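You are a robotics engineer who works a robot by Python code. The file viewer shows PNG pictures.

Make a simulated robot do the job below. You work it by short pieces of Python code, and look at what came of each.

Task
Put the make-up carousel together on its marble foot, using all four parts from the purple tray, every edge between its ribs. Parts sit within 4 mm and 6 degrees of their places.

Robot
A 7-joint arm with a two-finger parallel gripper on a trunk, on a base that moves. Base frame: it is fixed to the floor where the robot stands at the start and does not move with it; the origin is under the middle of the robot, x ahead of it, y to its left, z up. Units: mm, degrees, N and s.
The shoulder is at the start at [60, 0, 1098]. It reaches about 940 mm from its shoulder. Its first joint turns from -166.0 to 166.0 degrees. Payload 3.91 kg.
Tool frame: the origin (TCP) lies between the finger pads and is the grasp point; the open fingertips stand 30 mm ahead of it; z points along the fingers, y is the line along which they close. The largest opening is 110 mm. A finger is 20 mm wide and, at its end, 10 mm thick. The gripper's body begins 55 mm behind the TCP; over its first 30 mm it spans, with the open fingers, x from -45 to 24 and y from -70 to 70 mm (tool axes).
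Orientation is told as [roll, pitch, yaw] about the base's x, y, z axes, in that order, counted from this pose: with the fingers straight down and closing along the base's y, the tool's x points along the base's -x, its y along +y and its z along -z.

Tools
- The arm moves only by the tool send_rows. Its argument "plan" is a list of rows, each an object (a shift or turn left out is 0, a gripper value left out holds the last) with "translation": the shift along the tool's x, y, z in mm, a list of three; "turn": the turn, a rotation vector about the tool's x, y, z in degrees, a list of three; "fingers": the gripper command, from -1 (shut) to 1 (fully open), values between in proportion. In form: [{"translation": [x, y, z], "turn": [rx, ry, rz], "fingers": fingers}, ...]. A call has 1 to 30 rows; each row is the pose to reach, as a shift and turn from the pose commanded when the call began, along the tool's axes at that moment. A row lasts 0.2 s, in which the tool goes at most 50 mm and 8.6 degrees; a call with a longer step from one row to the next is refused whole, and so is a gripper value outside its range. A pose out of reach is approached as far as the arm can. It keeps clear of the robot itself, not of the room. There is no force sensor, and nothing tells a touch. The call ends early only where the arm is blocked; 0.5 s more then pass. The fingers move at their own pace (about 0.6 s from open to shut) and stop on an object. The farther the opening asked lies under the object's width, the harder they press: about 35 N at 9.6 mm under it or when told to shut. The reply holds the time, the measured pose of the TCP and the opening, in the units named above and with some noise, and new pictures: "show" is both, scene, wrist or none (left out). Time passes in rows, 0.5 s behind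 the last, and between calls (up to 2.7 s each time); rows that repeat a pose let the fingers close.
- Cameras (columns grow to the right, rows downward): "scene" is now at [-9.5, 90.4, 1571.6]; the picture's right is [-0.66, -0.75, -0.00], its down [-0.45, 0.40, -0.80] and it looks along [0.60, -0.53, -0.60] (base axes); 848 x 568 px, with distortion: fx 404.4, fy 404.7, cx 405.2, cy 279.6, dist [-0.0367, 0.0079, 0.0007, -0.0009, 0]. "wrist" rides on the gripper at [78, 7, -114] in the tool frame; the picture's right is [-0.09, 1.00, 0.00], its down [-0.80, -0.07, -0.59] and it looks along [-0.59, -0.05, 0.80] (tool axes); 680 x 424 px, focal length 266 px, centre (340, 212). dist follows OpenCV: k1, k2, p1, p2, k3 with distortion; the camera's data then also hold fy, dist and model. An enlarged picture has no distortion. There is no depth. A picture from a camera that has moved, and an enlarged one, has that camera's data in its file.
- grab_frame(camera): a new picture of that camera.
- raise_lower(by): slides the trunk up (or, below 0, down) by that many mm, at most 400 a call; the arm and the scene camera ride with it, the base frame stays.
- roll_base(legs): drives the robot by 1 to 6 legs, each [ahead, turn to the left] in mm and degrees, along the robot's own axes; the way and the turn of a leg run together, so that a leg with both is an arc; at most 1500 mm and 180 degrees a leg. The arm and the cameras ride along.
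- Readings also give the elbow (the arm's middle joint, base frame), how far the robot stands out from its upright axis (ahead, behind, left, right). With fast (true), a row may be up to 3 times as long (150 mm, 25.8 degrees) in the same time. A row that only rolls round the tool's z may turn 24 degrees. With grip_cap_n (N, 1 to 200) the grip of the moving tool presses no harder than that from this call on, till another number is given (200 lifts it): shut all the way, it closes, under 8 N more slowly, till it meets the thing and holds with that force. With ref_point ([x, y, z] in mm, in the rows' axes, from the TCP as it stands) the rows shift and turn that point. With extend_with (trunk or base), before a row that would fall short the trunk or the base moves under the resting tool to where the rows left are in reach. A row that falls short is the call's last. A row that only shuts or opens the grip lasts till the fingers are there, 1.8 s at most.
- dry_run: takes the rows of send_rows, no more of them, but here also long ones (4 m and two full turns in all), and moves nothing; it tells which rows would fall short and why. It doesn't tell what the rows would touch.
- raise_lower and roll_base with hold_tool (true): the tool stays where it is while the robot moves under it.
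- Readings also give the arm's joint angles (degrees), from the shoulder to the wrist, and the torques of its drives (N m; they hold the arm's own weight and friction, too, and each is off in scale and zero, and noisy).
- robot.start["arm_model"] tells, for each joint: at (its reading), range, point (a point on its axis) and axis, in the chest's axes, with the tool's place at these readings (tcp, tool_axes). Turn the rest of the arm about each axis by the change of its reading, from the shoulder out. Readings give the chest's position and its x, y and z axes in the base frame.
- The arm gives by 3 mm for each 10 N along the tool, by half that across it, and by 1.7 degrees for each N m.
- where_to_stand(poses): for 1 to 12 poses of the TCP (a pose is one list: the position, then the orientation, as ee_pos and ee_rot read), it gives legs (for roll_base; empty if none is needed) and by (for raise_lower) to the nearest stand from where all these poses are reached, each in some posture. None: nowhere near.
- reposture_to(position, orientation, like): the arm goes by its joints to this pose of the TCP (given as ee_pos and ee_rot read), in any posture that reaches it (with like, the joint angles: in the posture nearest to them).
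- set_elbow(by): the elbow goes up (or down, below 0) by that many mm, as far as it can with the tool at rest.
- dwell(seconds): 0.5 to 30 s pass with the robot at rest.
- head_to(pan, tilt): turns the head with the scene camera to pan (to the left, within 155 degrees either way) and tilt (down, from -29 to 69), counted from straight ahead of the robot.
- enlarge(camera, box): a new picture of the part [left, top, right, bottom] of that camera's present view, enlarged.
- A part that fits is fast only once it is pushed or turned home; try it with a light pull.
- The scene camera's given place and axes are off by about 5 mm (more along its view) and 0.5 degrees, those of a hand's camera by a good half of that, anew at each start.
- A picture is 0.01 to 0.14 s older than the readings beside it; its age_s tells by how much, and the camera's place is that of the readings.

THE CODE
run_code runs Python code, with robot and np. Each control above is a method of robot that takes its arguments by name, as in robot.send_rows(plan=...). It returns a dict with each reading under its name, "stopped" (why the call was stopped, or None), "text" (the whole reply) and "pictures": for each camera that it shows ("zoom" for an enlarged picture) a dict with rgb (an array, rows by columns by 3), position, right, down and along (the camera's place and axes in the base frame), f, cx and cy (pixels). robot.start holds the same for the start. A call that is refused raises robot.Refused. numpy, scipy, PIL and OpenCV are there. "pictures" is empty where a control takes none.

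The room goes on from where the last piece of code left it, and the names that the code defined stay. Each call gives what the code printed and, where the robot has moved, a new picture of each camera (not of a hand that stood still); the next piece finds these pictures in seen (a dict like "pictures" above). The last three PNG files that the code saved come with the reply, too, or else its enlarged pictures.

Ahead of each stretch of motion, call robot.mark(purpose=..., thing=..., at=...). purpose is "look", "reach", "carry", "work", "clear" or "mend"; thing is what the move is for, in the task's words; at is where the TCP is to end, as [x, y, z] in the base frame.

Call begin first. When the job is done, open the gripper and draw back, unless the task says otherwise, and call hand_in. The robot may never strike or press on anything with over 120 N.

Request:
begin()

```text
The code runs in /workdir/runs/start0.
time: 0.0
ee_pos: [109.1, -417.9, 1107.5]
ee_rot: [0.1, 0.1, 0.1]
grip_width: 109.9
joint angles: [76.4, 10.2, -7.5, 111.8, 1.6, 58.1, -84.7]
joint torques: [0.7, -12.9, -1.65, -7.22, 0.07, -0.02, 0.13]
elbow: [79.8, -103.6, 1460.0]
trunk travel left (down, up): [-543.0, 67.0]
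robot x, y, heading: [-0.6, 0.5, 0.1]
stands out: [250.0, 250.0, 258.0, 488.0]
chest position: [-1.0, -0.3, 1098.2]
chest axes: [[1.0, 0.0, 0.0], [0.0, 1.0, 0.0001], [0.0, -0.0001, 1.0]]
head pan, tilt: [-41.6, 37.1]
at 0 s; pictures: scene, wrist
```

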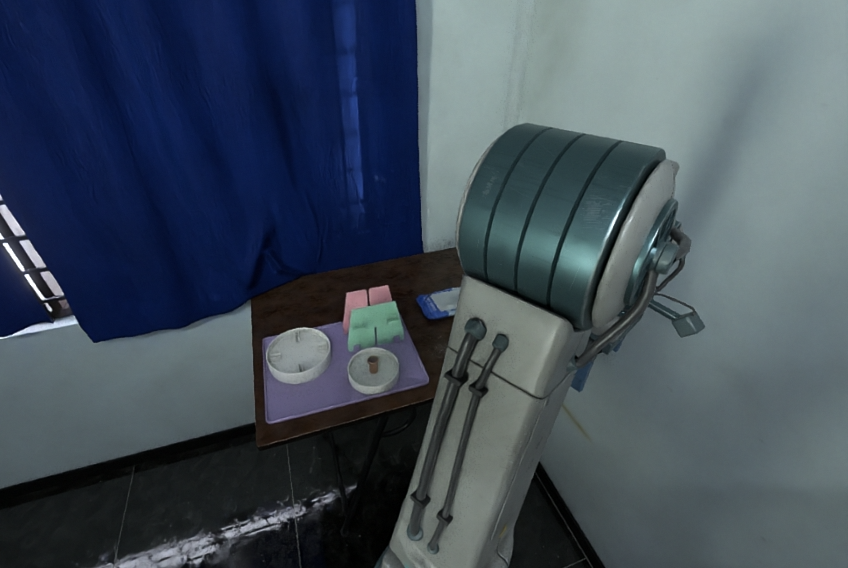

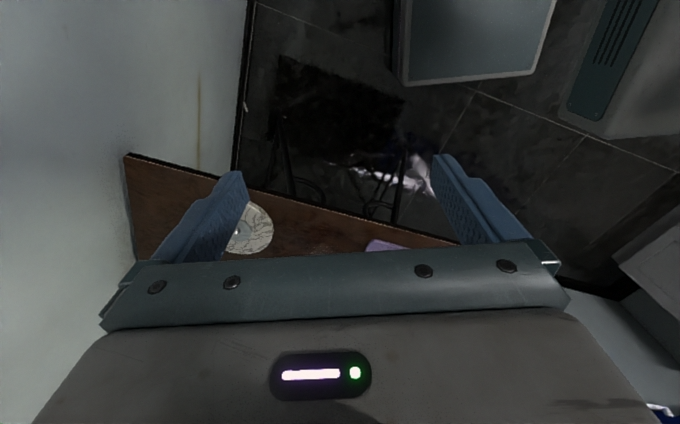

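```python
s=robot.start
for k,v in s.items():
    if k!='pictures': print(k, v)
for k,p in s['pictures'].items():
    print(k,{a:b for a,b in p.items() if a!='rgb'})
r=robot.enlarge(camera='scene',box=[250,270,450,430])
print(r['text'])
print({a:b for a,b in r['pictures']['zoom'].items() if a!='rgb'}, r['pictures']['zoom']['rgb'].shape)
```

```text
stopped None
text time: 0.0
ee_pos: [109.1, -417.9, 1107.5]
ee_rot: [0.1, 0.1, 0.1]
grip_width: 109.9
joint angles: [76.4, 10.2, -7.5, 111.8, 1.6, 58.1, -84.7]
joint torques: [0.7, -12.9, -1.65, -7.22, 0.07, -0.02, 0.13]
elbow: [79.8, -103.6, 1460.0]
trunk travel left (down, up): [-543.0, 67.0]
robot x, y, heading: [-0.6, 0.5, 0.1]
stands out: [250.0, 250.0, 258.0, 488.0]
chest position: [-1.0, -0.3, 1098.2]
chest axes: [[1.0, 0.0, 0.0], [0.0, 1.0, 0.0001], [0.0, -0.0001, 1.0]]
head pan, tilt: [-41.6, 37.1]
time 0.0
ee_pos [109.1, -417.9, 1107.5]
ee_rot [0.1, 0.1, 0.1]
grip_width 109.9
joint angles [76.4, 10.2, -7.5, 111.8, 1.6, 58.1, -84.7]
joint torques [0.7, -12.9, -1.65, -7.22, 0.07, -0.02, 0.13]
elbow [79.8, -103.6, 1460.0]
trunk travel left (down, up) [-543.0, 67.0]
robot x, y, heading [-0.6, 0.5, 0.1]
stands out [250.0, 250.0, 258.0, 488.0]
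chest position [-1.0, -0.3, 1098.2]
chest axes [[1.0, 0.0, 0.0], [0.0, 1.0, 0.0001], [0.0, -0.0001, 1.0]]
head pan, tilt [-41.6, 37.1]
arm_model {'at': [76.44, 10.24, -7.55, 111.81, 1.58, 58.06, -84.71], 'range': [[-164.0, 164.0], [-84.0, 118.0], [-147.0, 147.0], [2.0, 147.0], [-164.0, 164.0], [-115.0, 115.0], [-172.0, 172.0]], 'point': [[60.0, 0.1, -159.9], [60.0, 0.1, 0.1], [64.8, -19.6, 112.2], [79.7, -102.6, 367.4], [91.3, -217.0, 340.2], [110.0, -418.1, 214.3], [110.0, -418.1, 144.3]], 'axis': [[0.0, -0.0001, -1.0], [0.9721, 0.2345, 0.0], [0.0417, -0.1727, 0.9841], [0.994, 0.1067, -0.0234], [0.0783, -0.845, -0.5291], [0.9957, 0.0923, 0.0], [0.0, -0.0001, -1.0]], 'slides': [False, False, False, False, False, False, False], 'tcp': [110.0, -418.1, 9.3], 'tool_axes': [[-1.0, -0.0001, 0.0], [-0.0001, 1.0, -0.0001], [0.0, -0.0001, -1.0]]}
scene {'position': array([  -9.5,   90.4, 1571.6]), 'right': array([-6.642e-01, -7.475e-01, -1.000e-04]), 'down': array([-0.4505,  0.4004, -0.798 ]), 'along': array([ 0.5965, -0.53  , -0.6027]), 'f': 404.4, 'cx': 405.2, 'cy': 279.6, 'fy': 404.7, 'dist': array([-0.0367,  0.0079,  0.0007, -0.0009,  0.    ]), 'model': 'radial', 'age_s': 0.031}
wrist {'position': array([  33.3, -410.6, 1220.5]), 'right': array([ 0.0889,  0.996 , -0.0013]), 'down': array([ 0.8002, -0.0706,  0.5956]), 'along': array([ 0.5931, -0.054 , -0.8033]), 'f': 266.4, 'cx': 340.0, 'cy': 212.0, 'age_s': 0.042}
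3.55 times; it has an f, cx and cy of its own
{'position': array([  -9.5,   90.4, 1571.6]), 'right': array([-6.642e-01, -7.475e-01, -1.000e-04]), 'down': array([-0.4505,  0.4004, -0.798 ]), 'along': array([ 0.5965, -0.53  , -0.6027]), 'f': 1434.0, 'cx': 621.5, 'cy': 34.2, 'age_s': 0.031} (572, 848, 3)
at 0 s; pictures: 002_zoom.png
```

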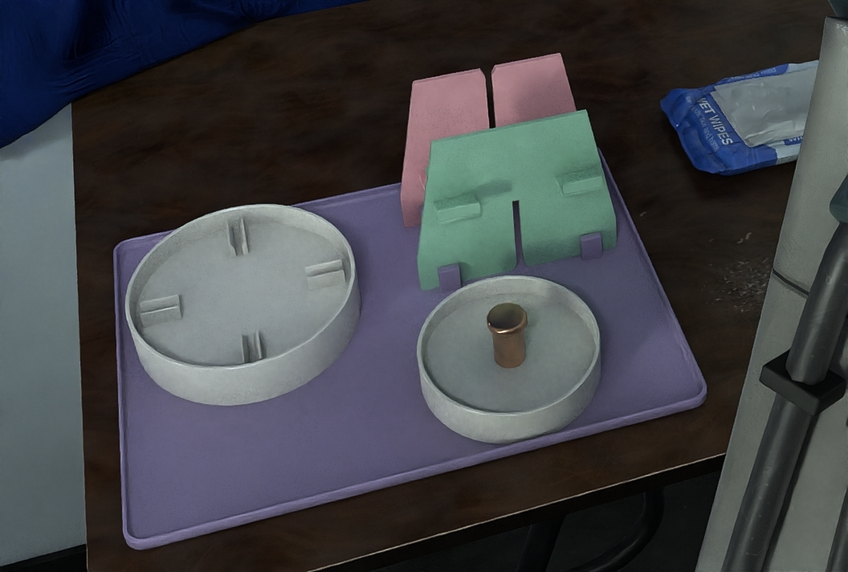

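```python
from PIL import Image
import cv2
Z={}
def zoom(name,cam,box):
    r=robot.enlarge(camera=cam,box=box)
    p=r['pictures']['zoom']; Z[name]=p
    Image.fromarray(p['rgb']).save(name+'.png')
    print(name,{a:b for a,b in p.items() if a in('f','cx','cy')},p['rgb'].shape)
    return p
zoom('a_big','scene',[255,315,345,395]);zoom('a_pan','scene',[325,275,425,355]);zoom('a_top','scene',[330,335,420,400]);
```

```text
a_big {'f': 2866.3, 'cx': 1173.0, 'cy': -250.7} (572, 848, 3)
a_pan {'f': 2888.4, 'cx': 640.1, 'cy': 32.6} (572, 848, 3)
a_top {'f': 3542.4, 'cx': 689.0, 'cy': -485.5} (572, 848, 3)
at 0 s; pictures: a_big.png, a_pan.png, a_top.png
```

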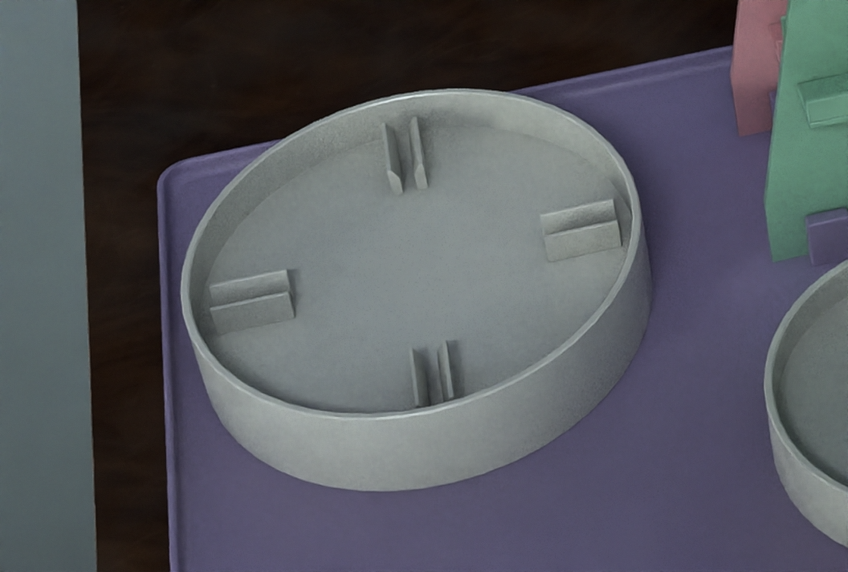

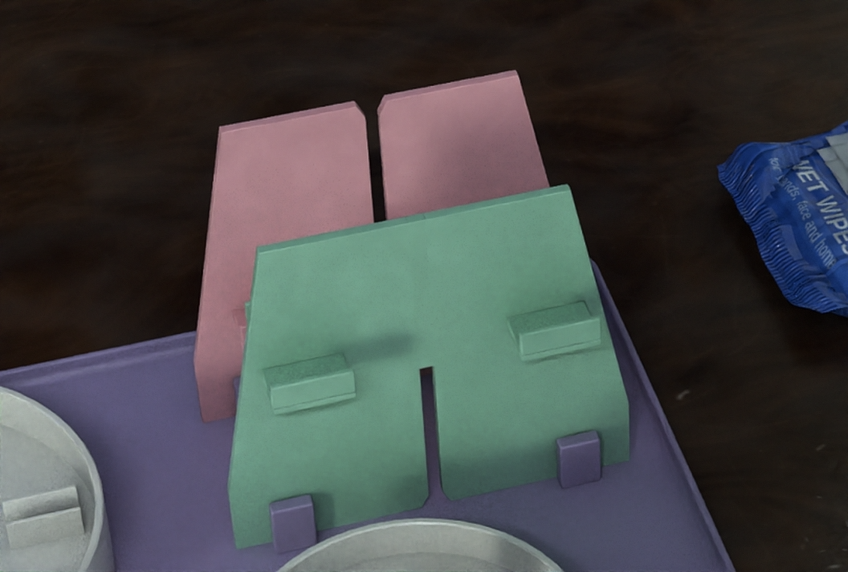

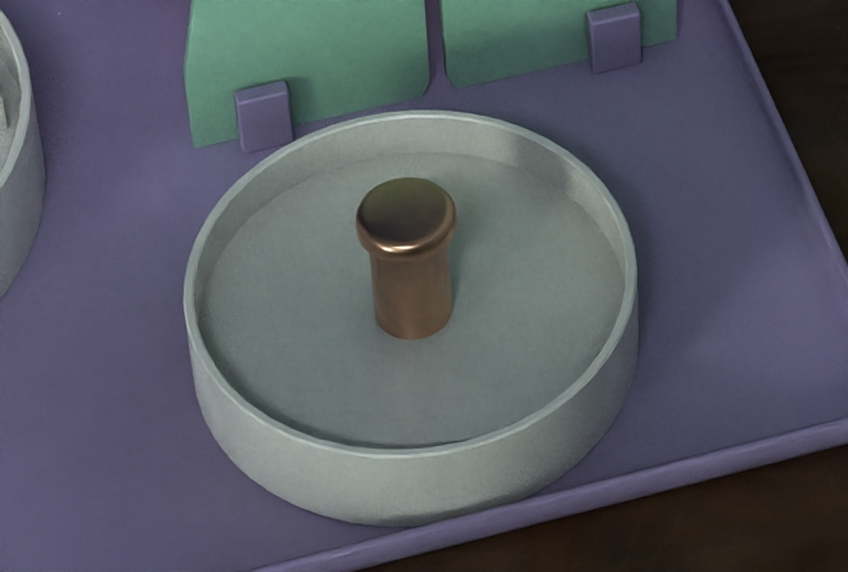

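```python
zoom('a_foot','wrist',[190,180,310,270]);zoom('a_w','wrist',[100,130,480,280]);
```

```text
a_foot {'f': 1255.2, 'cx': 764.0, 'cy': 150.8} (424, 680, 3)
a_w {'f': 476.8, 'cx': 429.5, 'cy': 224.5} (424, 680, 3)
at 0 s; pictures: a_foot.png, a_w.png
```

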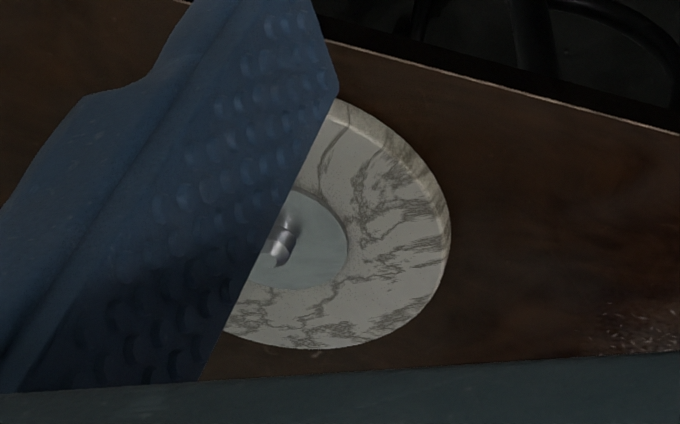

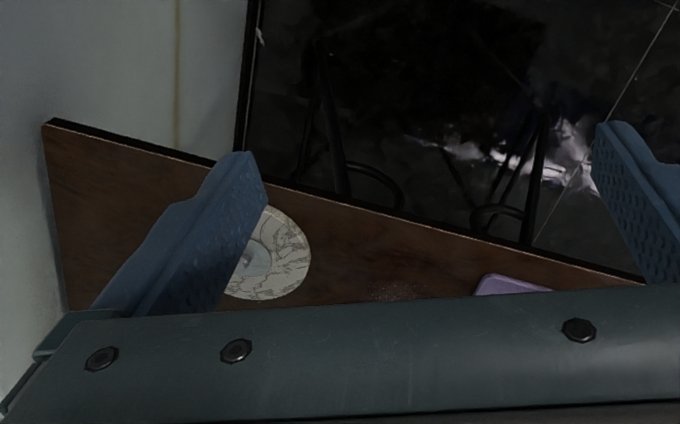

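```python
from scipy.spatial.transform import Rotation as Rot
from scipy.optimize import least_squares
def ray(p,u,v):
    x=(u-p['cx'])/p['f']; y=(v-p['cy'])/p.get('fy',p['f'])
    if 'dist' in p and p['dist'] is not None:
        K=np.array([[p['f'],0,p['cx']],[0,p.get('fy',p['f']),p['cy']],[0,0,1]])
        x,y=cv2.undistortPoints(np.array([[[u,v]]],float),K,np.array(p['dist']))[0,0]
    d=np.array(p['along'])+x*np.array(p['right'])+y*np.array(p['down'])
    return np.array(p['position'],float),d/np.linalg.norm(d)
def onz(p,u,v,z):
    o,d=ray(p,u,v); return o+d*(z-o[2])/d[2]
def proj(p,P):
    P=np.atleast_2d(P)-p['position']
    z=P@p['along'];x=P@p['right']/z;y=P@p['down']/z
    if 'dist' in p and p['dist'] is not None:
        k1,k2,p1,p2,k3=p['dist'];r2=x*x+y*y;f=1+k1*r2+k2*r2**2+k3*r2**3
        x,y=x*f+2*p1*x*y+p2*(r2+2*x*x),y*f+p1*(r2+2*y*y)+2*p2*x*y
    return np.c_[p['cx']+p['f']*x,p['cy']+p.get('fy',p['f'])*y]
def tri(obs):
    A=np.zeros((3,3));b=np.zeros(3);R=[]
    for p,u,v in obs:
        o,d=ray(p,u,v);M=np.eye(3)-np.outer(d,d);A+=M;b+=M@o;R.append((o,M))
    X=np.linalg.solve(A,b)
    return X,[round(float(np.linalg.norm(M@(X-o))),1) for o,M in R]
np.set_printoptions(precision=1,suppress=True)
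z0=r['pictures']['zoom'];Z['a_all']=z0
print(tri([(z0,703,399),(Z['a_w'],486,274)]))
for zt in (700,730,760,790):
    print(zt,[onz(z0,*q,zt) for q in [(703,399),(128,545),(116,245),(90,568)]], onz(Z['a_foot'],282,250,zt+20))
    print([onz(Z['a_w'],*q,zt) for q in [(43,126),(640,282)]],[onz(s['pictures']['scene'],*q,zt) for q in [(257,443),(433,398),(251,299),(455,248)]])
```

```text
(array([ 431.7, -375.1,  782.3]), [5.9, 5.9])
700 [array([ 471. , -418.7,  700. ]), array([643.6, -37.5, 700. ]), array([ 915.9, -161. ,  700. ]), array([644.4, -10.3, 700. ])] [ 445.4 -703.4  720. ]
[array([ 233.4, -886.9,  700. ]), array([ 551.5, -142.4,  700. ])] [array([609.2,   5.2, 700. ]), array([ 426.4, -393. ,  700. ]), array([1118. , -214.9,  700. ]), array([ 877.4, -963.7,  700. ])]
730 [array([ 454.4, -401.2,  730. ]), array([621.1, -33.1, 730. ]), array([ 884. , -152.3,  730. ]), array([621.9,  -6.8, 730. ])] [ 420.7 -685.8  750. ]
[array([ 221.9, -859.5,  730. ]), array([ 521.7, -157.9,  730. ])] [array([587.9,   8.1, 730. ]), array([ 411.4, -376.4,  730. ]), array([1079.2, -204.4,  730. ]), array([ 846.9, -927.4,  730. ])]
760 [array([ 437.9, -383.7,  760. ]), array([598.7, -28.7, 760. ]), array([ 852.2, -143.7,  760. ]), array([599.4,  -3.3, 760. ])] [ 396.  -668.3  780. ]
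[array([ 210.3, -832. ,  760. ]), array([ 491.8, -173.3,  760. ])] [array([566.6,  11.1, 760. ]), array([ 396.4, -359.7,  760. ]), array([1040.4, -193.9,  760. ]), array([ 816.4, -891.2,  760. ])]
790 [array([ 421.4, -366.1,  790. ]), array([576.2, -24.3, 790. ]), array([ 820.3, -135. ,  790. ]), array([576.9,   0.1, 790. ])] [ 371.3 -650.7  810. ]
[array([ 198.8, -804.6,  790. ]), array([ 461.9, -188.8,  790. ])] [array([545.3,  14. , 790. ]), array([ 381.4, -343.1,  790. ]), array([1001.5, -183.4,  790. ]), array([ 785.8, -854.9,  790. ])]
at 0 s; pictures: none, as the robot has not moved
```

```python
sc=s['pictures']['scene'];wr=s['pictures']['wrist']
n=np.array([np.cos(np.radians(-23)),np.sin(np.radians(-23)),0]);t=np.array([n[1],-n[0],0])
def nt(P): return np.array([P@n,P@t,P[2]])
for nm,p,q,z in [('wall',wr,(247,0),0),('wall',wr,(233,170),0),('wall',sc,(535,470),0),('wall',sc,(595,565),0),('leg',wr,(280,115),0),('leg',wr,(405,148),0),('leg',sc,(345,537),0),('base',wr,(403,84),300),('base',wr,(534,73),300),('base',wr,(403,84),400),('base',wr,(534,73),400),('tabcorner',wr,(125,155),778),
  ('big',Z['a_big'],(410,255),820),('top',Z['a_top'],(410,283),812),('greenL',Z['a_pan'],(237,548),782),('greenR',Z['a_pan'],(630,461),782),('pinkL',Z['a_pan'],(203,421),782),('wipes',z0,(720,130),790),('foot',Z['a_foot'],(282,250),798)]:
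    P=onz(p,*q,z);print(nm,P,nt(P))
zoom('a_floor','wrist',[220,0,680,240]);zoom('a_legs','scene',[280,400,480,568]);
print(robot.where_to_stand(poses=[[385,-660,1000,0,0,-60],[385,-660,830,0,0,-60],[620,-110,820,0,0,-23],[660,-370,900,0,0,-113]])['text'])
```

```text
wall [ -38.1 -740.9    0. ] [254.4 696.9   0. ]
wall [  620.3 -1013.5     0. ] [967.  690.5   0. ]
wall [ 256.8 -841.5    0. ] [565.2 674.3   0. ]
wall [ -73.5 -710.9    0. ] [210.2 683.1   0. ]
leg [ 370.4 -712.9    0. ] [619.5 511.5   0. ]
leg [ 578.1 -145.     0. ] [588.8 -92.3   0. ]
leg [ 562.  -134.1    0. ] [569.8 -96.2   0. ]
base [ 227.3 -228.6  300. ] [298.5 121.6 300. ]
base [231.7 174.  300. ] [ 145.3 -250.7  300. ]
base [ 206.2 -248.4  400. ] [286.9 148.1 400. ]
base [210.1 110.5 400. ] [ 150.3 -183.8  400. ]
tabcorner [ 200.  -811.7  778. ] [501.2 669.1 778. ]
big [ 691.9 -172.8  820. ] [ 704.4 -111.3  820. ]
top [ 530.1 -285.8  812. ] [599.6  56.  812. ]
greenL [ 635.7 -285.   782. ] [696.5  14.  782. ]
greenR [ 573.1 -422.1  782. ] [692.4 164.6 782. ]
pinkL [ 698.3 -313.3  782. ] [765.2  15.6 782. ]
wipes [ 611.  -570.4  790. ] [785.3 286.3 790. ]
foot [ 381.2 -657.7  798. ] [607.8 456.5 798. ]
a_floor {'f': 393.9, 'cx': 177.4, 'cy': 313.4} (424, 680, 3)
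a_legs {'f': 1338.3, 'cx': 508.2, 'cy': -399.2} (572, 848, 3)
legs: [[0.0, -63.4], [167.7, 0.0], [0.0, 63.4]]
by: 0.0
at 0 s; pictures: scene, wrist, a_floor.png, a_legs.png
```

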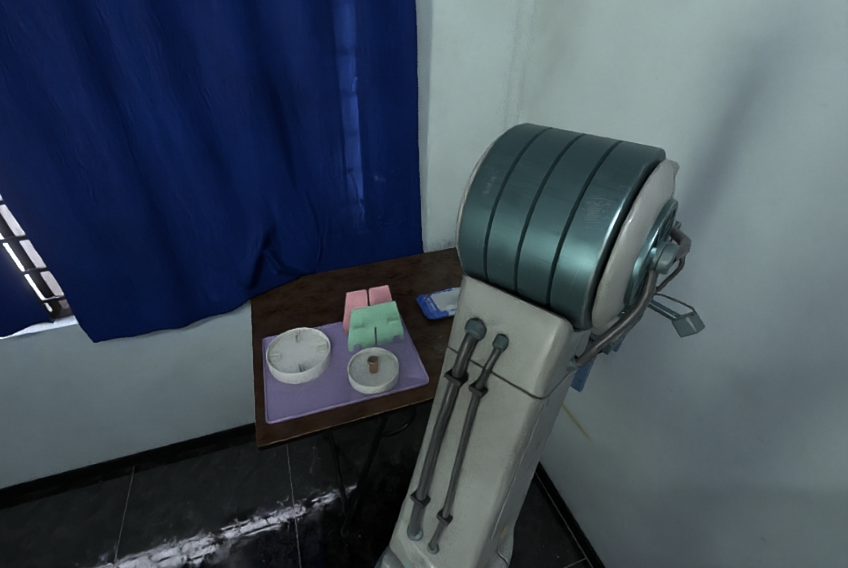

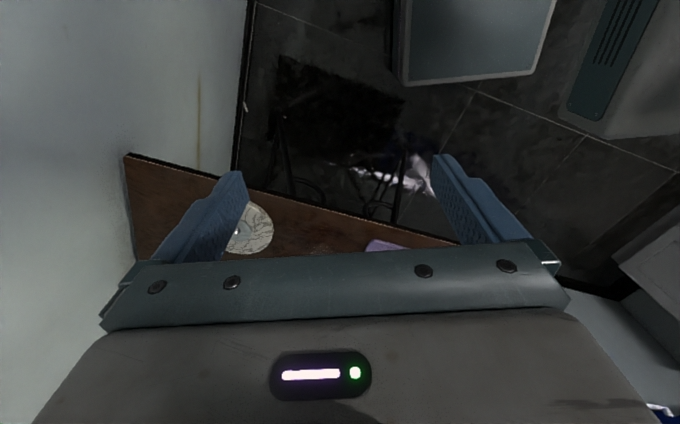

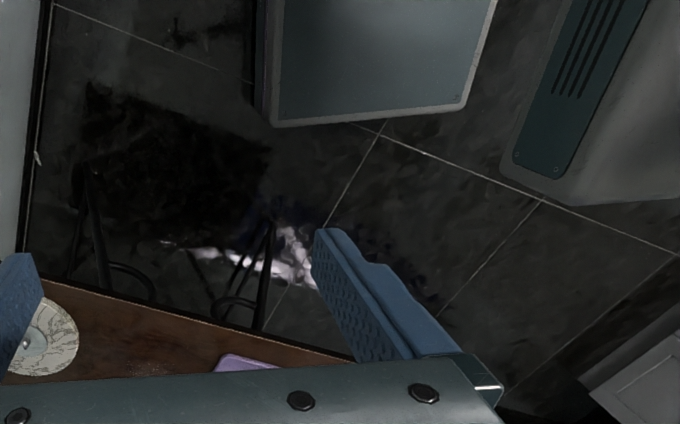

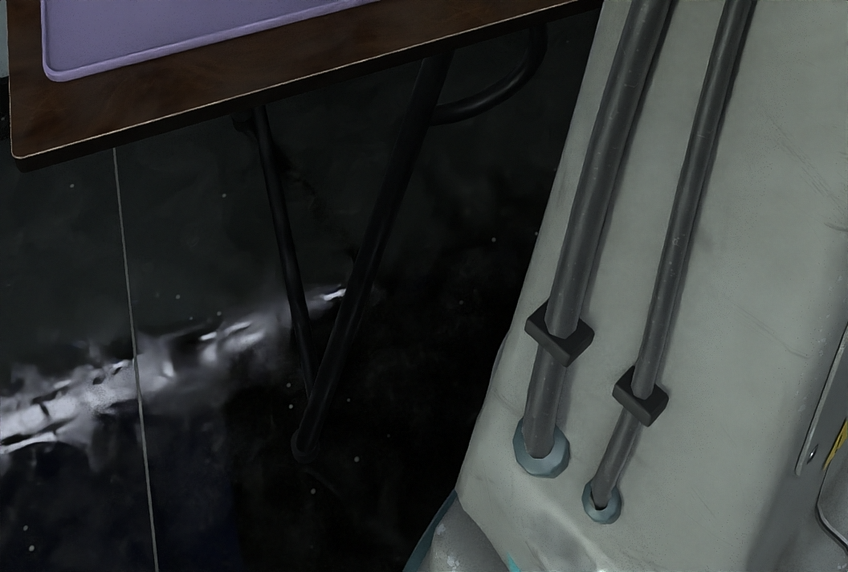

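```python
zoom('a_big2','scene',[255,315,345,395]);zoom('a_pan2','scene',[325,275,425,355]);zoom('a_top2','scene',[330,335,420,400]);
import os
for f in ['a_big2','a_pan2','a_top2']: os.remove(f+'.png')
robot.mark(purpose='look',thing='free room for the turn of the base',at=[109,-418,1107])
r=robot.head_to(pan=-120,tilt=37)
print(r['text']); print({a:b for a,b in r['pictures']['scene'].items() if a!='rgb'})
```

```text
a_big2 {'f': 2866.3, 'cx': 1173.0, 'cy': -250.7} (572, 848, 3)
a_pan2 {'f': 2888.4, 'cx': 640.1, 'cy': 32.6} (572, 848, 3)
a_top2 {'f': 3542.4, 'cx': 689.0, 'cy': -485.5} (572, 848, 3)
time: 1.9
ee_pos: [109.1, -417.9, 1107.5]
ee_rot: [0.1, 0.1, 0.1]
grip_width: 109.9
joint angles: [76.4, 10.2, -7.5, 111.8, 1.6, 58.1, -84.7]
joint torques: [0.71, -12.75, -0.91, -7.25, 0.03, 0.06, 0.11]
elbow: [79.8, -103.6, 1460.0]
trunk travel left (down, up): [-543.0, 67.0]
robot x, y, heading: [-0.6, 0.5, 0.1]
stands out: [250.0, 250.0, 258.0, 488.0]
chest position: [-1.0, -0.2, 1098.2]
chest axes: [[1.0, 0.0, 0.0], [0.0, 1.0, 0.0001], [0.0, -0.0001, 1.0]]
head pan, tilt: [-120.0, 37.1]
{'position': array([-121.4,   72.3, 1571.6]), 'right': array([-0.9,  0.5,  0. ]), 'down': array([ 0.3,  0.5, -0.8]), 'along': array([-0.4, -0.7, -0.6]), 'f': 404.4, 'cx': 405.2, 'cy': 279.6, 'fy': 404.7, 'dist': array([-0.,  0.,  0., -0.,  0.]), 'model': 'radial', 'age_s': 0.047}
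at 2 s; pictures: scene, wrist, 012_zoom.png, 013_zoom.png, 014_zoom.png
```

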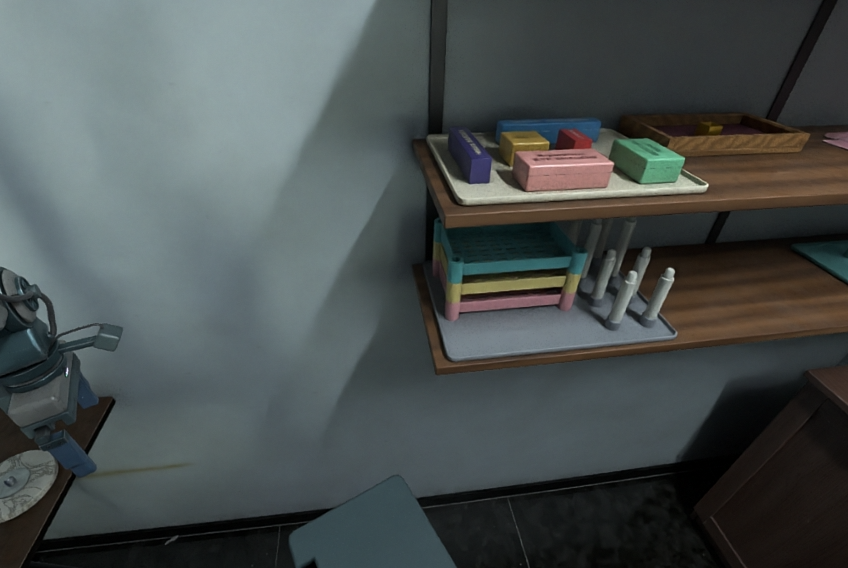

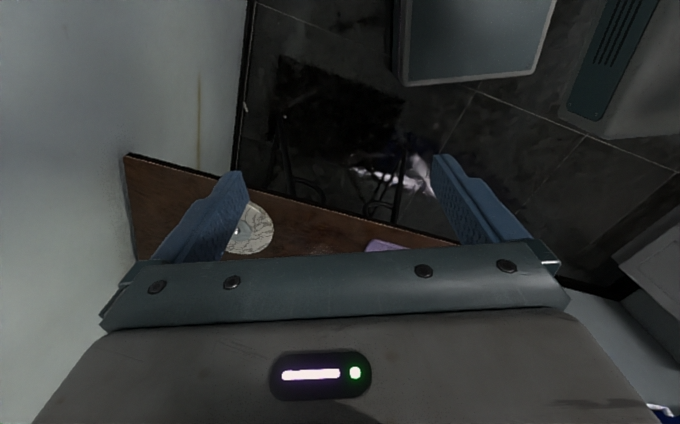

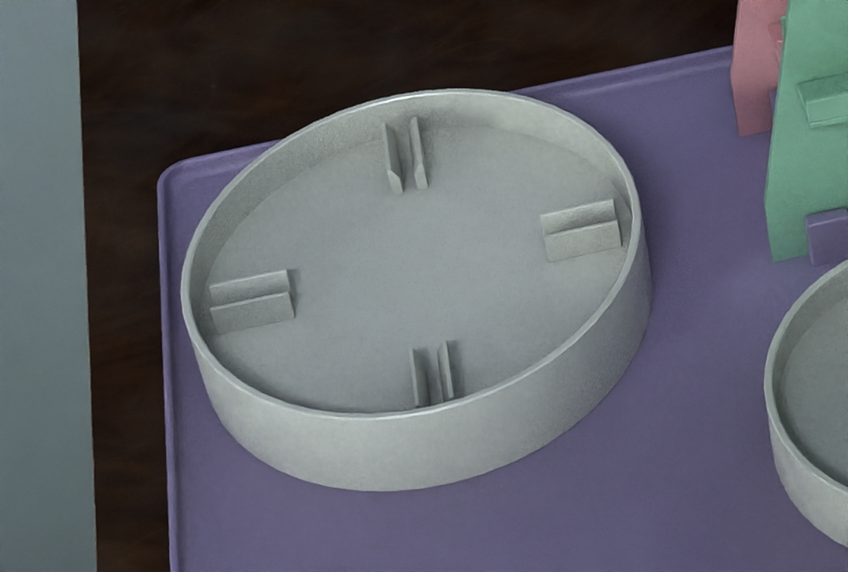

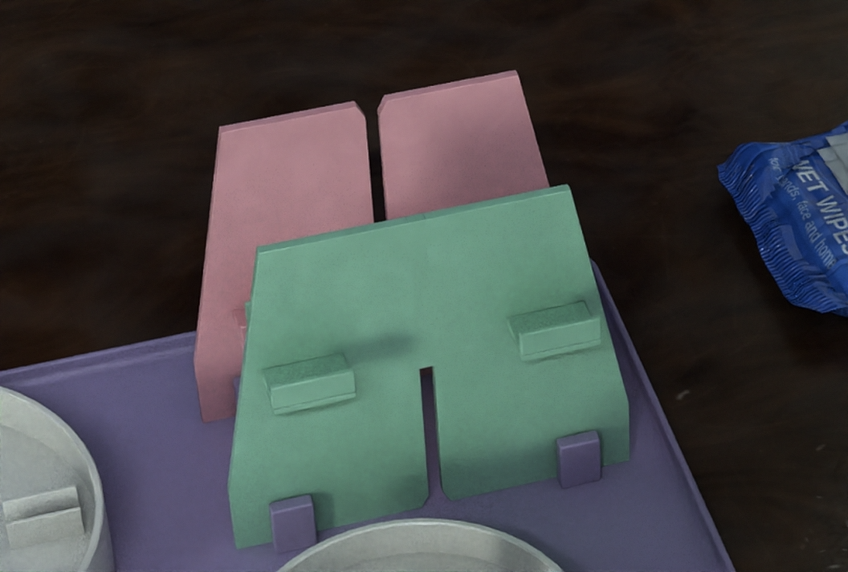

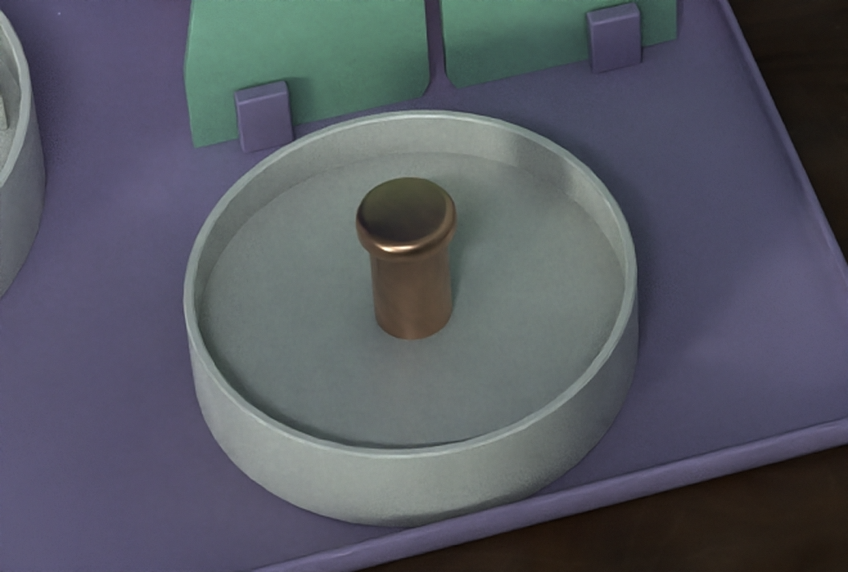

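```python
sc2=r['pictures']['scene']
def ont(p,u,v,tt):
    o,d=ray(p,u,v);return o+d*(tt-o@t)/(d@t)
for b,f in [((413,140),(443,213)),((415,265),(436,368))]:
    B=ont(sc2,*b,680);F=onz(sc2,*f,B[2]);print(B,nt(B),F,nt(F),np.hypot(*F[:2]),np.degrees(np.arctan2(F[1],F[0])))
    F2=onz(sc2,848,200 if b[1]<200 else 331,B[2]);print(F2,nt(F2))
zoom('b_foot','scene',[0,420,120,540]);zoom('b_hand','scene',[0,260,200,500]);
print(tri([(sc2,114,399),(wr,125,155)]))
```

```text
[-486.4 -532.3 1343. ] [-239.7  680.  1343. ] [-378.5 -282.  1343. ] [-238.2  407.5 1343. ] 472.0396986266494 -143.31284357162411
[-875.1  -46.8 1343. ] [-787.3  385.  1343. ]
[-493.1 -529.4 1076.6] [-247.   680.  1076.6] [-375.6 -270.7 1076.6] [-240.   395.9 1076.6] 462.99411729109204 -144.22299969931203
[-1062.6    34.7  1076.6] [-991.7  383.2 1076.6]
b_foot {'f': 1830.4, 'cx': 2029.5, 'cy': -646.3} (572, 848, 3)
b_hand {'f': 932.7, 'cx': 1071.2, 'cy': 47.2} (572, 848, 3)
(array([ 268.2, -989.3,  580.7]), [5.7, 5.7])
at 2 s; pictures: b_foot.png, b_hand.png
```

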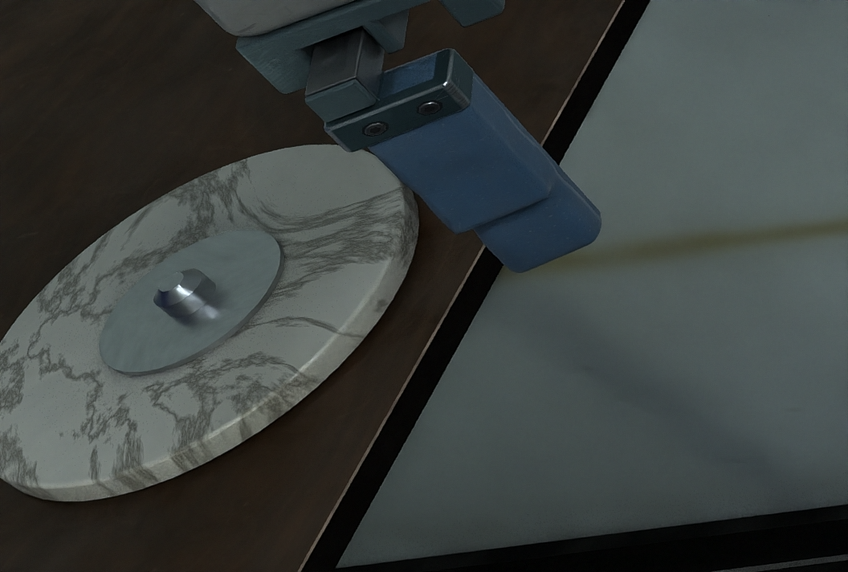

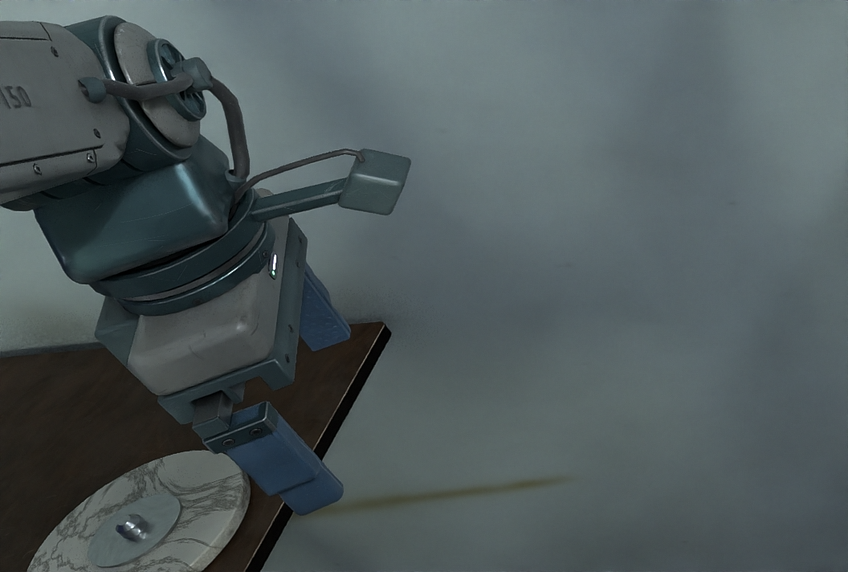

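```python
robot.mark(purpose='reach',thing='big dish (stand at the table)',at=[-174,-451,1107])
r=robot.head_to(pan=8,tilt=52)
sc3=r['pictures']['scene']
r=robot.roll_base(legs=[[0,-38],[185,-20]])
print(r['text']);sc4=r['pictures']['scene']
```

```text
time: 8.0
ee_pos: [-169.6, -453.8, 1105.8]
ee_rot: [-0.1, 0.0, -57.6]
grip_width: 109.9
joint angles: [76.4, 10.3, -7.6, 111.8, 1.6, 58.0, -84.7]
joint torques: [0.87, -12.11, -1.13, -7.42, -0.1, 0.03, 0.15]
elbow: [82.4, -255.9, 1464.7]
trunk travel left (down, up): [-543.0, 67.0]
robot x, y, heading: [123.6, -134.2, -57.5]
stands out: [257.0, 254.0, 258.0, 489.0]
chest position: [124.7, -136.1, 1097.8]
chest axes: [[0.536, -0.8442, -0.0004], [0.8442, 0.536, 0.0001], [0.0001, -0.0004, 1.0]]
head pan, tilt: [8.1, 52.0]
at 8 s; pictures: scene, wrist
```

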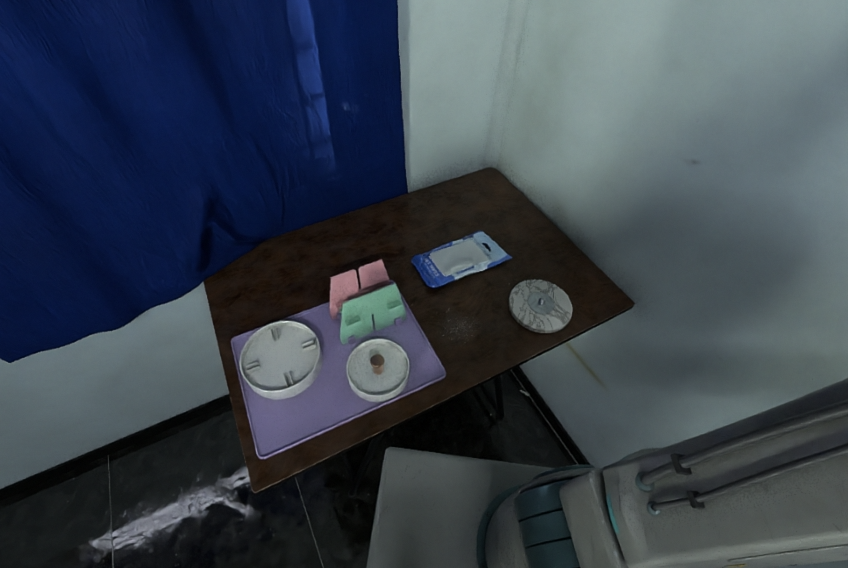

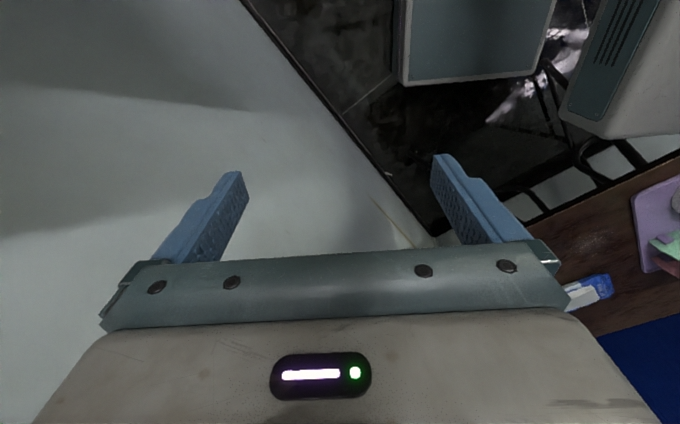

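```python
zoom('c_big','scene',[230,312,335,406]);zoom('c_pan','scene',[318,252,418,352]);zoom('c_foot','scene',[500,270,585,342]);
```

```text
c_big {'f': 2433.7, 'cx': 1166.9, 'cy': -194.9} (572, 848, 3)
c_pan {'f': 2309.8, 'cx': 636.7, 'cy': 157.7} (572, 848, 3)
c_foot {'f': 3186.0, 'cx': -665.2, 'cy': 76.8} (572, 848, 3)
at 8 s; pictures: c_big.png, c_pan.png, c_foot.png
```

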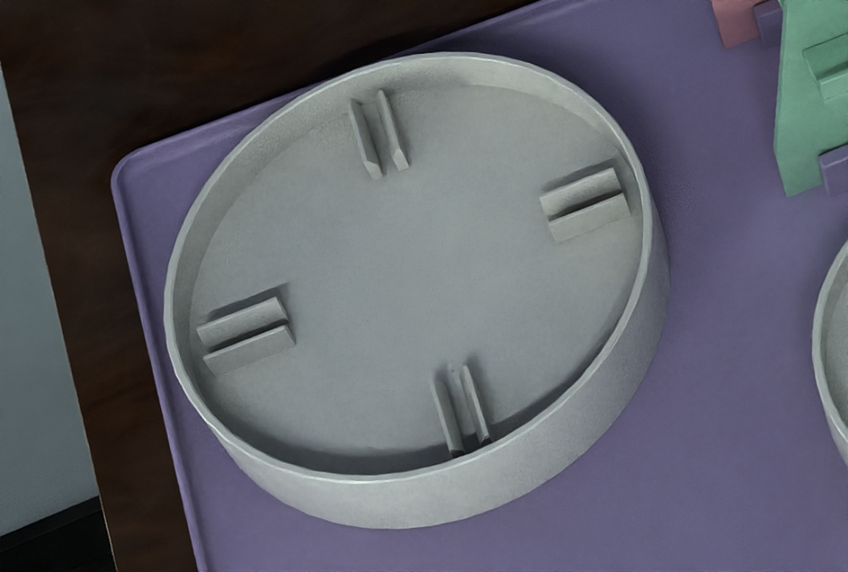

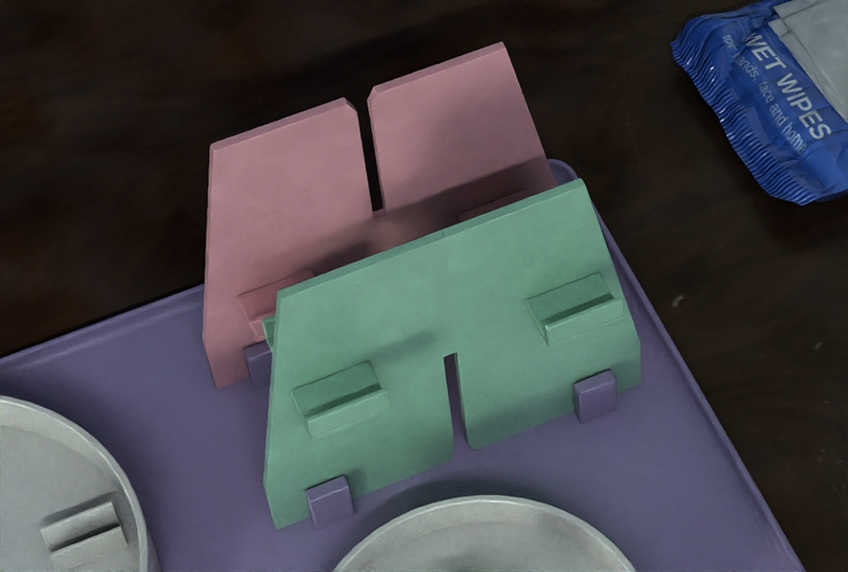

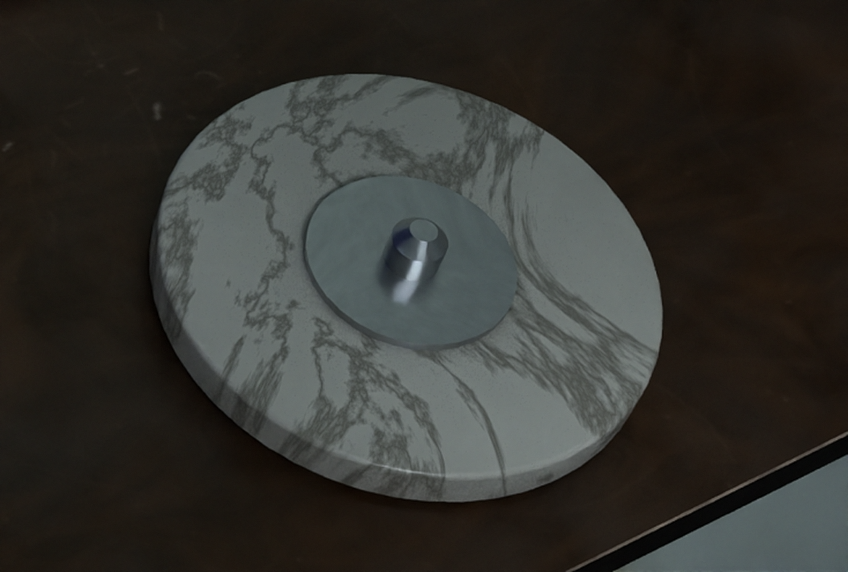

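```python
zoom('c_top','scene',[335,330,420,410]);zoom('c_all','scene',[220,250,460,470]);
```

```text
c_top {'f': 2875.8, 'cx': 621.6, 'cy': -358.6} (572, 848, 3)
c_all {'f': 1039.4, 'cx': 593.8, 'cy': 76.5} (572, 848, 3)
at 8 s; pictures: c_top.png, c_all.png
```

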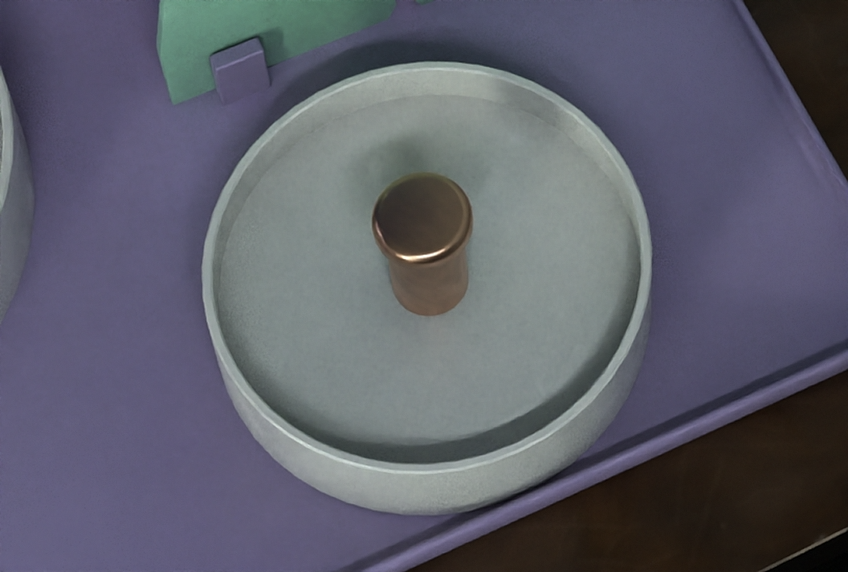

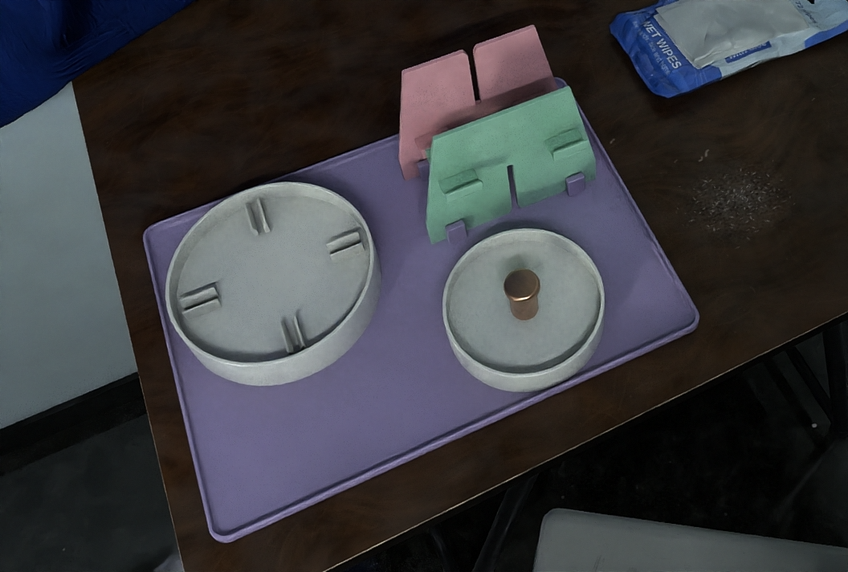

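```python
pts={'gTL':[('a_pan',257,249),('c_pan',278,292)],'gTR':[('a_pan',568,186),('c_pan',582,180)],'gBL':[('a_pan',237,548),('c_pan',277,529)],'gBR':[('a_pan',630,461),('c_pan',641,384)],'gS':[('a_pan',427,367),('c_pan',450,354)],
'pTL':[('a_pan',220,128),('c_pan',211,146)],'pTR':[('a_pan',517,71),('c_pan',503,43)],'pBL':[('a_pan',203,421),('c_pan',217,388)],
'pin':[('b_foot',171,279),('c_foot',424,230)],'knob':[('a_top',406,210),('c_top',422,214)],
'rib1':[('a_big',211,306),('c_big',204,357)],'rib2':[('a_big',618,220),('c_big',624,193)],'tray':[('a_all',703,399),('c_all',696,322)]}
X={}
for k,v in pts.items():
    X[k],e=tri([(Z[a],u,w) for a,u,w in v]);print(k,X[k],nt(X[k]),e)
print(tri([(Z['a_foot'],282,250),(Z['c_foot'],424,230)]))
def circ_fit(P):
    A=np.c_[2*P[:,0],2*P[:,1],np.ones(len(P))];b=(P[:,:2]**2).sum(1)
    c=np.linalg.lstsq(A,b,rcond=None)[0];R=np.sqrt(c[2]+c[0]**2+c[1]**2)
    return c[:2],R,np.abs(np.hypot(P[:,0]-c[0],P[:,1]-c[1])-R).max()
rim={'a_big':[(181,285),(230,185),(330,112),(450,89),(560,107),(640,215),(600,315),(500,388),(360,419),(240,392)],
'c_big':[(164,315),(200,195),(300,97),(450,52),(570,88),(652,230),(610,355),(500,445),(350,482),(230,445)],
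'a_top':[(183,300),(230,185),(420,111),(560,145),(637,275),(580,390),(400,457),(250,410)],
'c_top':[(202,280),(250,150),(435,61),(580,110),(652,255),(590,395),(410,472),(270,420)]}
for z in (805,815,825,835):
    for k,v in rim.items():
        print(z,k,circ_fit(np.array([onz(Z[k],*q,z) for q in v])))
```

```text
gTL [ 639.1 -308.7  911.5] [708.9  34.4 911.5] [0.4, 0.4]
gTR [ 592.1 -409.6  913. ] [705.1 145.7 913. ] [0.3, 0.3]
gBL [ 641.7 -287.8  775. ] [703.1  14.2 775. ] [0.6, 0.6]
gBR [ 579.7 -427.2  773.2] [700.5 166.8 773.2] [0.5, 0.5]
gS [ 611.7 -357.6  844. ] [702.8  90.1 844. ] [0.5, 0.5]
pTL [ 701.5 -336.8  912.3] [777.3  35.9 912.3] [0.5, 0.5]
pTR [ 655.9 -438.8  912.3] [775.2 147.7 912.3] [0.5, 0.5]
pBL [ 705.3 -316.5  774.6] [772.9  15.8 774.6] [0.7, 0.7]
pin [ 367.9 -655.8  794.7] [594.8 459.9 794.7] [4.5, 4.5]
knob [ 537.4 -290.7  831.8] [608.2  57.6 831.8] [0.5, 0.5]
rib1 [ 727.2 -111.5  809.5] [ 713.  -181.5  809.5] [0.8, 0.8]
rib2 [ 670.5 -242.6  805.7] [712.  -38.7 805.7] [0.6, 0.6]
tray [ 430.9 -376.   772.8] [543.5 177.7 772.8] [0.2, 0.2]
(array([ 364.7, -645.3,  816.8]), [1.3, 1.3])
805 a_big (array([ 710.2, -181.8]), np.float64(80.72549775979343), np.float64(1.3493895064430035))
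805 c_big (array([ 708.3, -179. ]), np.float64(80.71259812624344), np.float64(1.1140295706614296))
805 a_top (array([ 537.3, -291.5]), np.float64(62.848042310782965), np.float64(0.9201291442691684))
805 c_top (array([ 537.9, -290.5]), np.float64(62.79690358804643), np.float64(0.9372541533069239))
815 a_big (array([ 700.8, -178.2]), np.float64(79.67246491659024), np.float64(1.331787243098077))
815 c_big (array([ 702.3, -177.3]), np.float64(79.62877110695591), np.float64(1.099070129684435))
815 a_top (array([ 530.2, -286.5]), np.float64(62.02821394774226), np.float64(0.9081264160671978))
815 c_top (array([ 534.2, -287.3]), np.float64(61.953652566317466), np.float64(0.9246684925959983))
825 a_big (array([ 691.4, -174.7]), np.float64(78.61943207338881), np.float64(1.3141849797570444))
825 c_big (array([ 696.3, -175.6]), np.float64(78.54494408767194), np.float64(1.0841106887099414))
825 a_top (array([ 523.1, -281.5]), np.float64(61.20838558470205), np.float64(0.8961236878661865))
825 c_top (array([ 530.5, -284.1]), np.float64(61.110401544591085), np.float64(0.9120828318871332))
835 a_big (array([ 682. , -171.1]), np.float64(77.5663992301883), np.float64(1.2965827164144912))
835 c_big (array([ 690.3, -173.8]), np.float64(77.46111706838784), np.float64(1.0691512477358032))
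835 a_top (array([ 515.9, -276.5]), np.float64(60.388557221658395), np.float64(0.8841209596612813))
835 c_top (array([ 526.7, -280.8]), np.float64(60.26715052286777), np.float64(0.8994971711811317))
at 8 s; pictures: none, as the robot has not moved
```

```python
from scipy.interpolate import CubicSpline, PchipInterpolator
R0=np.diag([-1.,1,-1])
def Rm(rpy): return Rot.from_euler('xyz',rpy,degrees=True).as_matrix()@R0
def rpy_of(R): return Rot.from_matrix(R@R0).as_euler('xyz',degrees=True)
def Ry(yaw): return Rm([0,0,yaw])
def B(nn,tt,z): return nn*n+tt*t+np.array([0,0,z])
def grip(w): return float(np.clip(w/55.-1,-1,1))
last=r
CMD={'p':np.array(r['ee_pos'],float),'R':Rm(r['ee_rot']),'g':1.0}
def path(wps,vmax=44,wmax=7.5,nmin=3,N=None):
    # wps: list of (pos,R[,g]); smooth curve from the commanded pose, eased at both ends
    P=[CMD['p']];Rs=[CMD['R']];G=[CMD['g']]
    for w in wps:
        P.append(np.array(w[0],float));Rs.append(w[1] if w[1] is not None else Rs[-1]);G.append(w[2] if len(w)>2 else G[-1])
    P=np.array(P)
    from scipy.spatial.transform import Slerp
    RR=Rot.from_matrix(np.array(Rs))
    ang=np.degrees((RR[:-1].inv()*RR[1:]).magnitude())
    d=np.maximum(np.maximum(np.linalg.norm(np.diff(P,axis=0),axis=1)/vmax,ang/wmax),1e-3)
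    u=np.r_[0,np.cumsum(d)]
    f=PchipInterpolator(u,P,axis=0);sl=Slerp(u,RR)
    M=N or max(nmin,int(np.ceil(u[-1]))+1)
    while True:
        k=np.arange(M)+0.5;ramp=min(2.5,M/2)
        v=np.minimum(1,np.minimum(k,M-k)/ramp+0.05);uu=np.clip(np.cumsum(v)/v.sum()*u[-1],0,u[-1])
        PP=f(uu);QQ=sl(uu)
        st=np.linalg.norm(np.diff(np.vstack([P[0],PP]),axis=0),axis=1).max()
        qa=Rot.concatenate([RR[0],QQ]);sa=np.degrees((qa[:-1].inv()*qa[1:]).magnitude()).max()
        if st<=min(49,vmax*1.12) and sa<=min(8.4,wmax*1.12): break
        M+=1
    return [(PP[i],QQ[i].as_matrix(),float(np.interp(uu[i],u,G))) for i in range(M)]
def rows_of(ps):
    return [{'translation':(CMD['R'].T@(p-CMD['p'])).round(3).tolist(),'turn':Rot.from_matrix(CMD['R'].T@R).as_rotvec(degrees=True).round(4).tolist(),'fingers':g} for p,R,g in ps]
LOG=[]
def send(ps,**kw):
    global last
    assert len(ps)<=30,len(ps)
    r=robot.send_rows(plan=rows_of(ps),**kw);last=r;LOG.append(r)
    CMD.update(p=np.array(ps[-1][0]),R=ps[-1][1],g=ps[-1][2])
    print('rows',len(ps),'stopped',r['stopped'],'t',r['time'],'pos',r['ee_pos'],'rot',r['ee_rot'],'w',r['grip_width'],'err',np.array(r['ee_pos'])-CMD['p'],np.round(np.array(r['ee_rot'])-rpy_of(CMD['R']),2))
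    print(' q',r['joint angles'],'tau',r['joint torques'],'elbow',r['elbow'],'chest',r['chest position'])
    if not r['text'].startswith('time'): print(r['text'].split('time:')[0])
    return r
def dry(ps): print(len(ps),robot.dry_run(plan=rows_of(ps))['text'])
ps=path([(B(300,455,1060),Ry(-60)),(B(545,405,965),Ry(-64))])
print(B(545,405,965));dry(ps)
```

```text
[ 343.4 -585.8  965. ]
14 every row is in reach
at 8 s; pictures: scene, wrist
```

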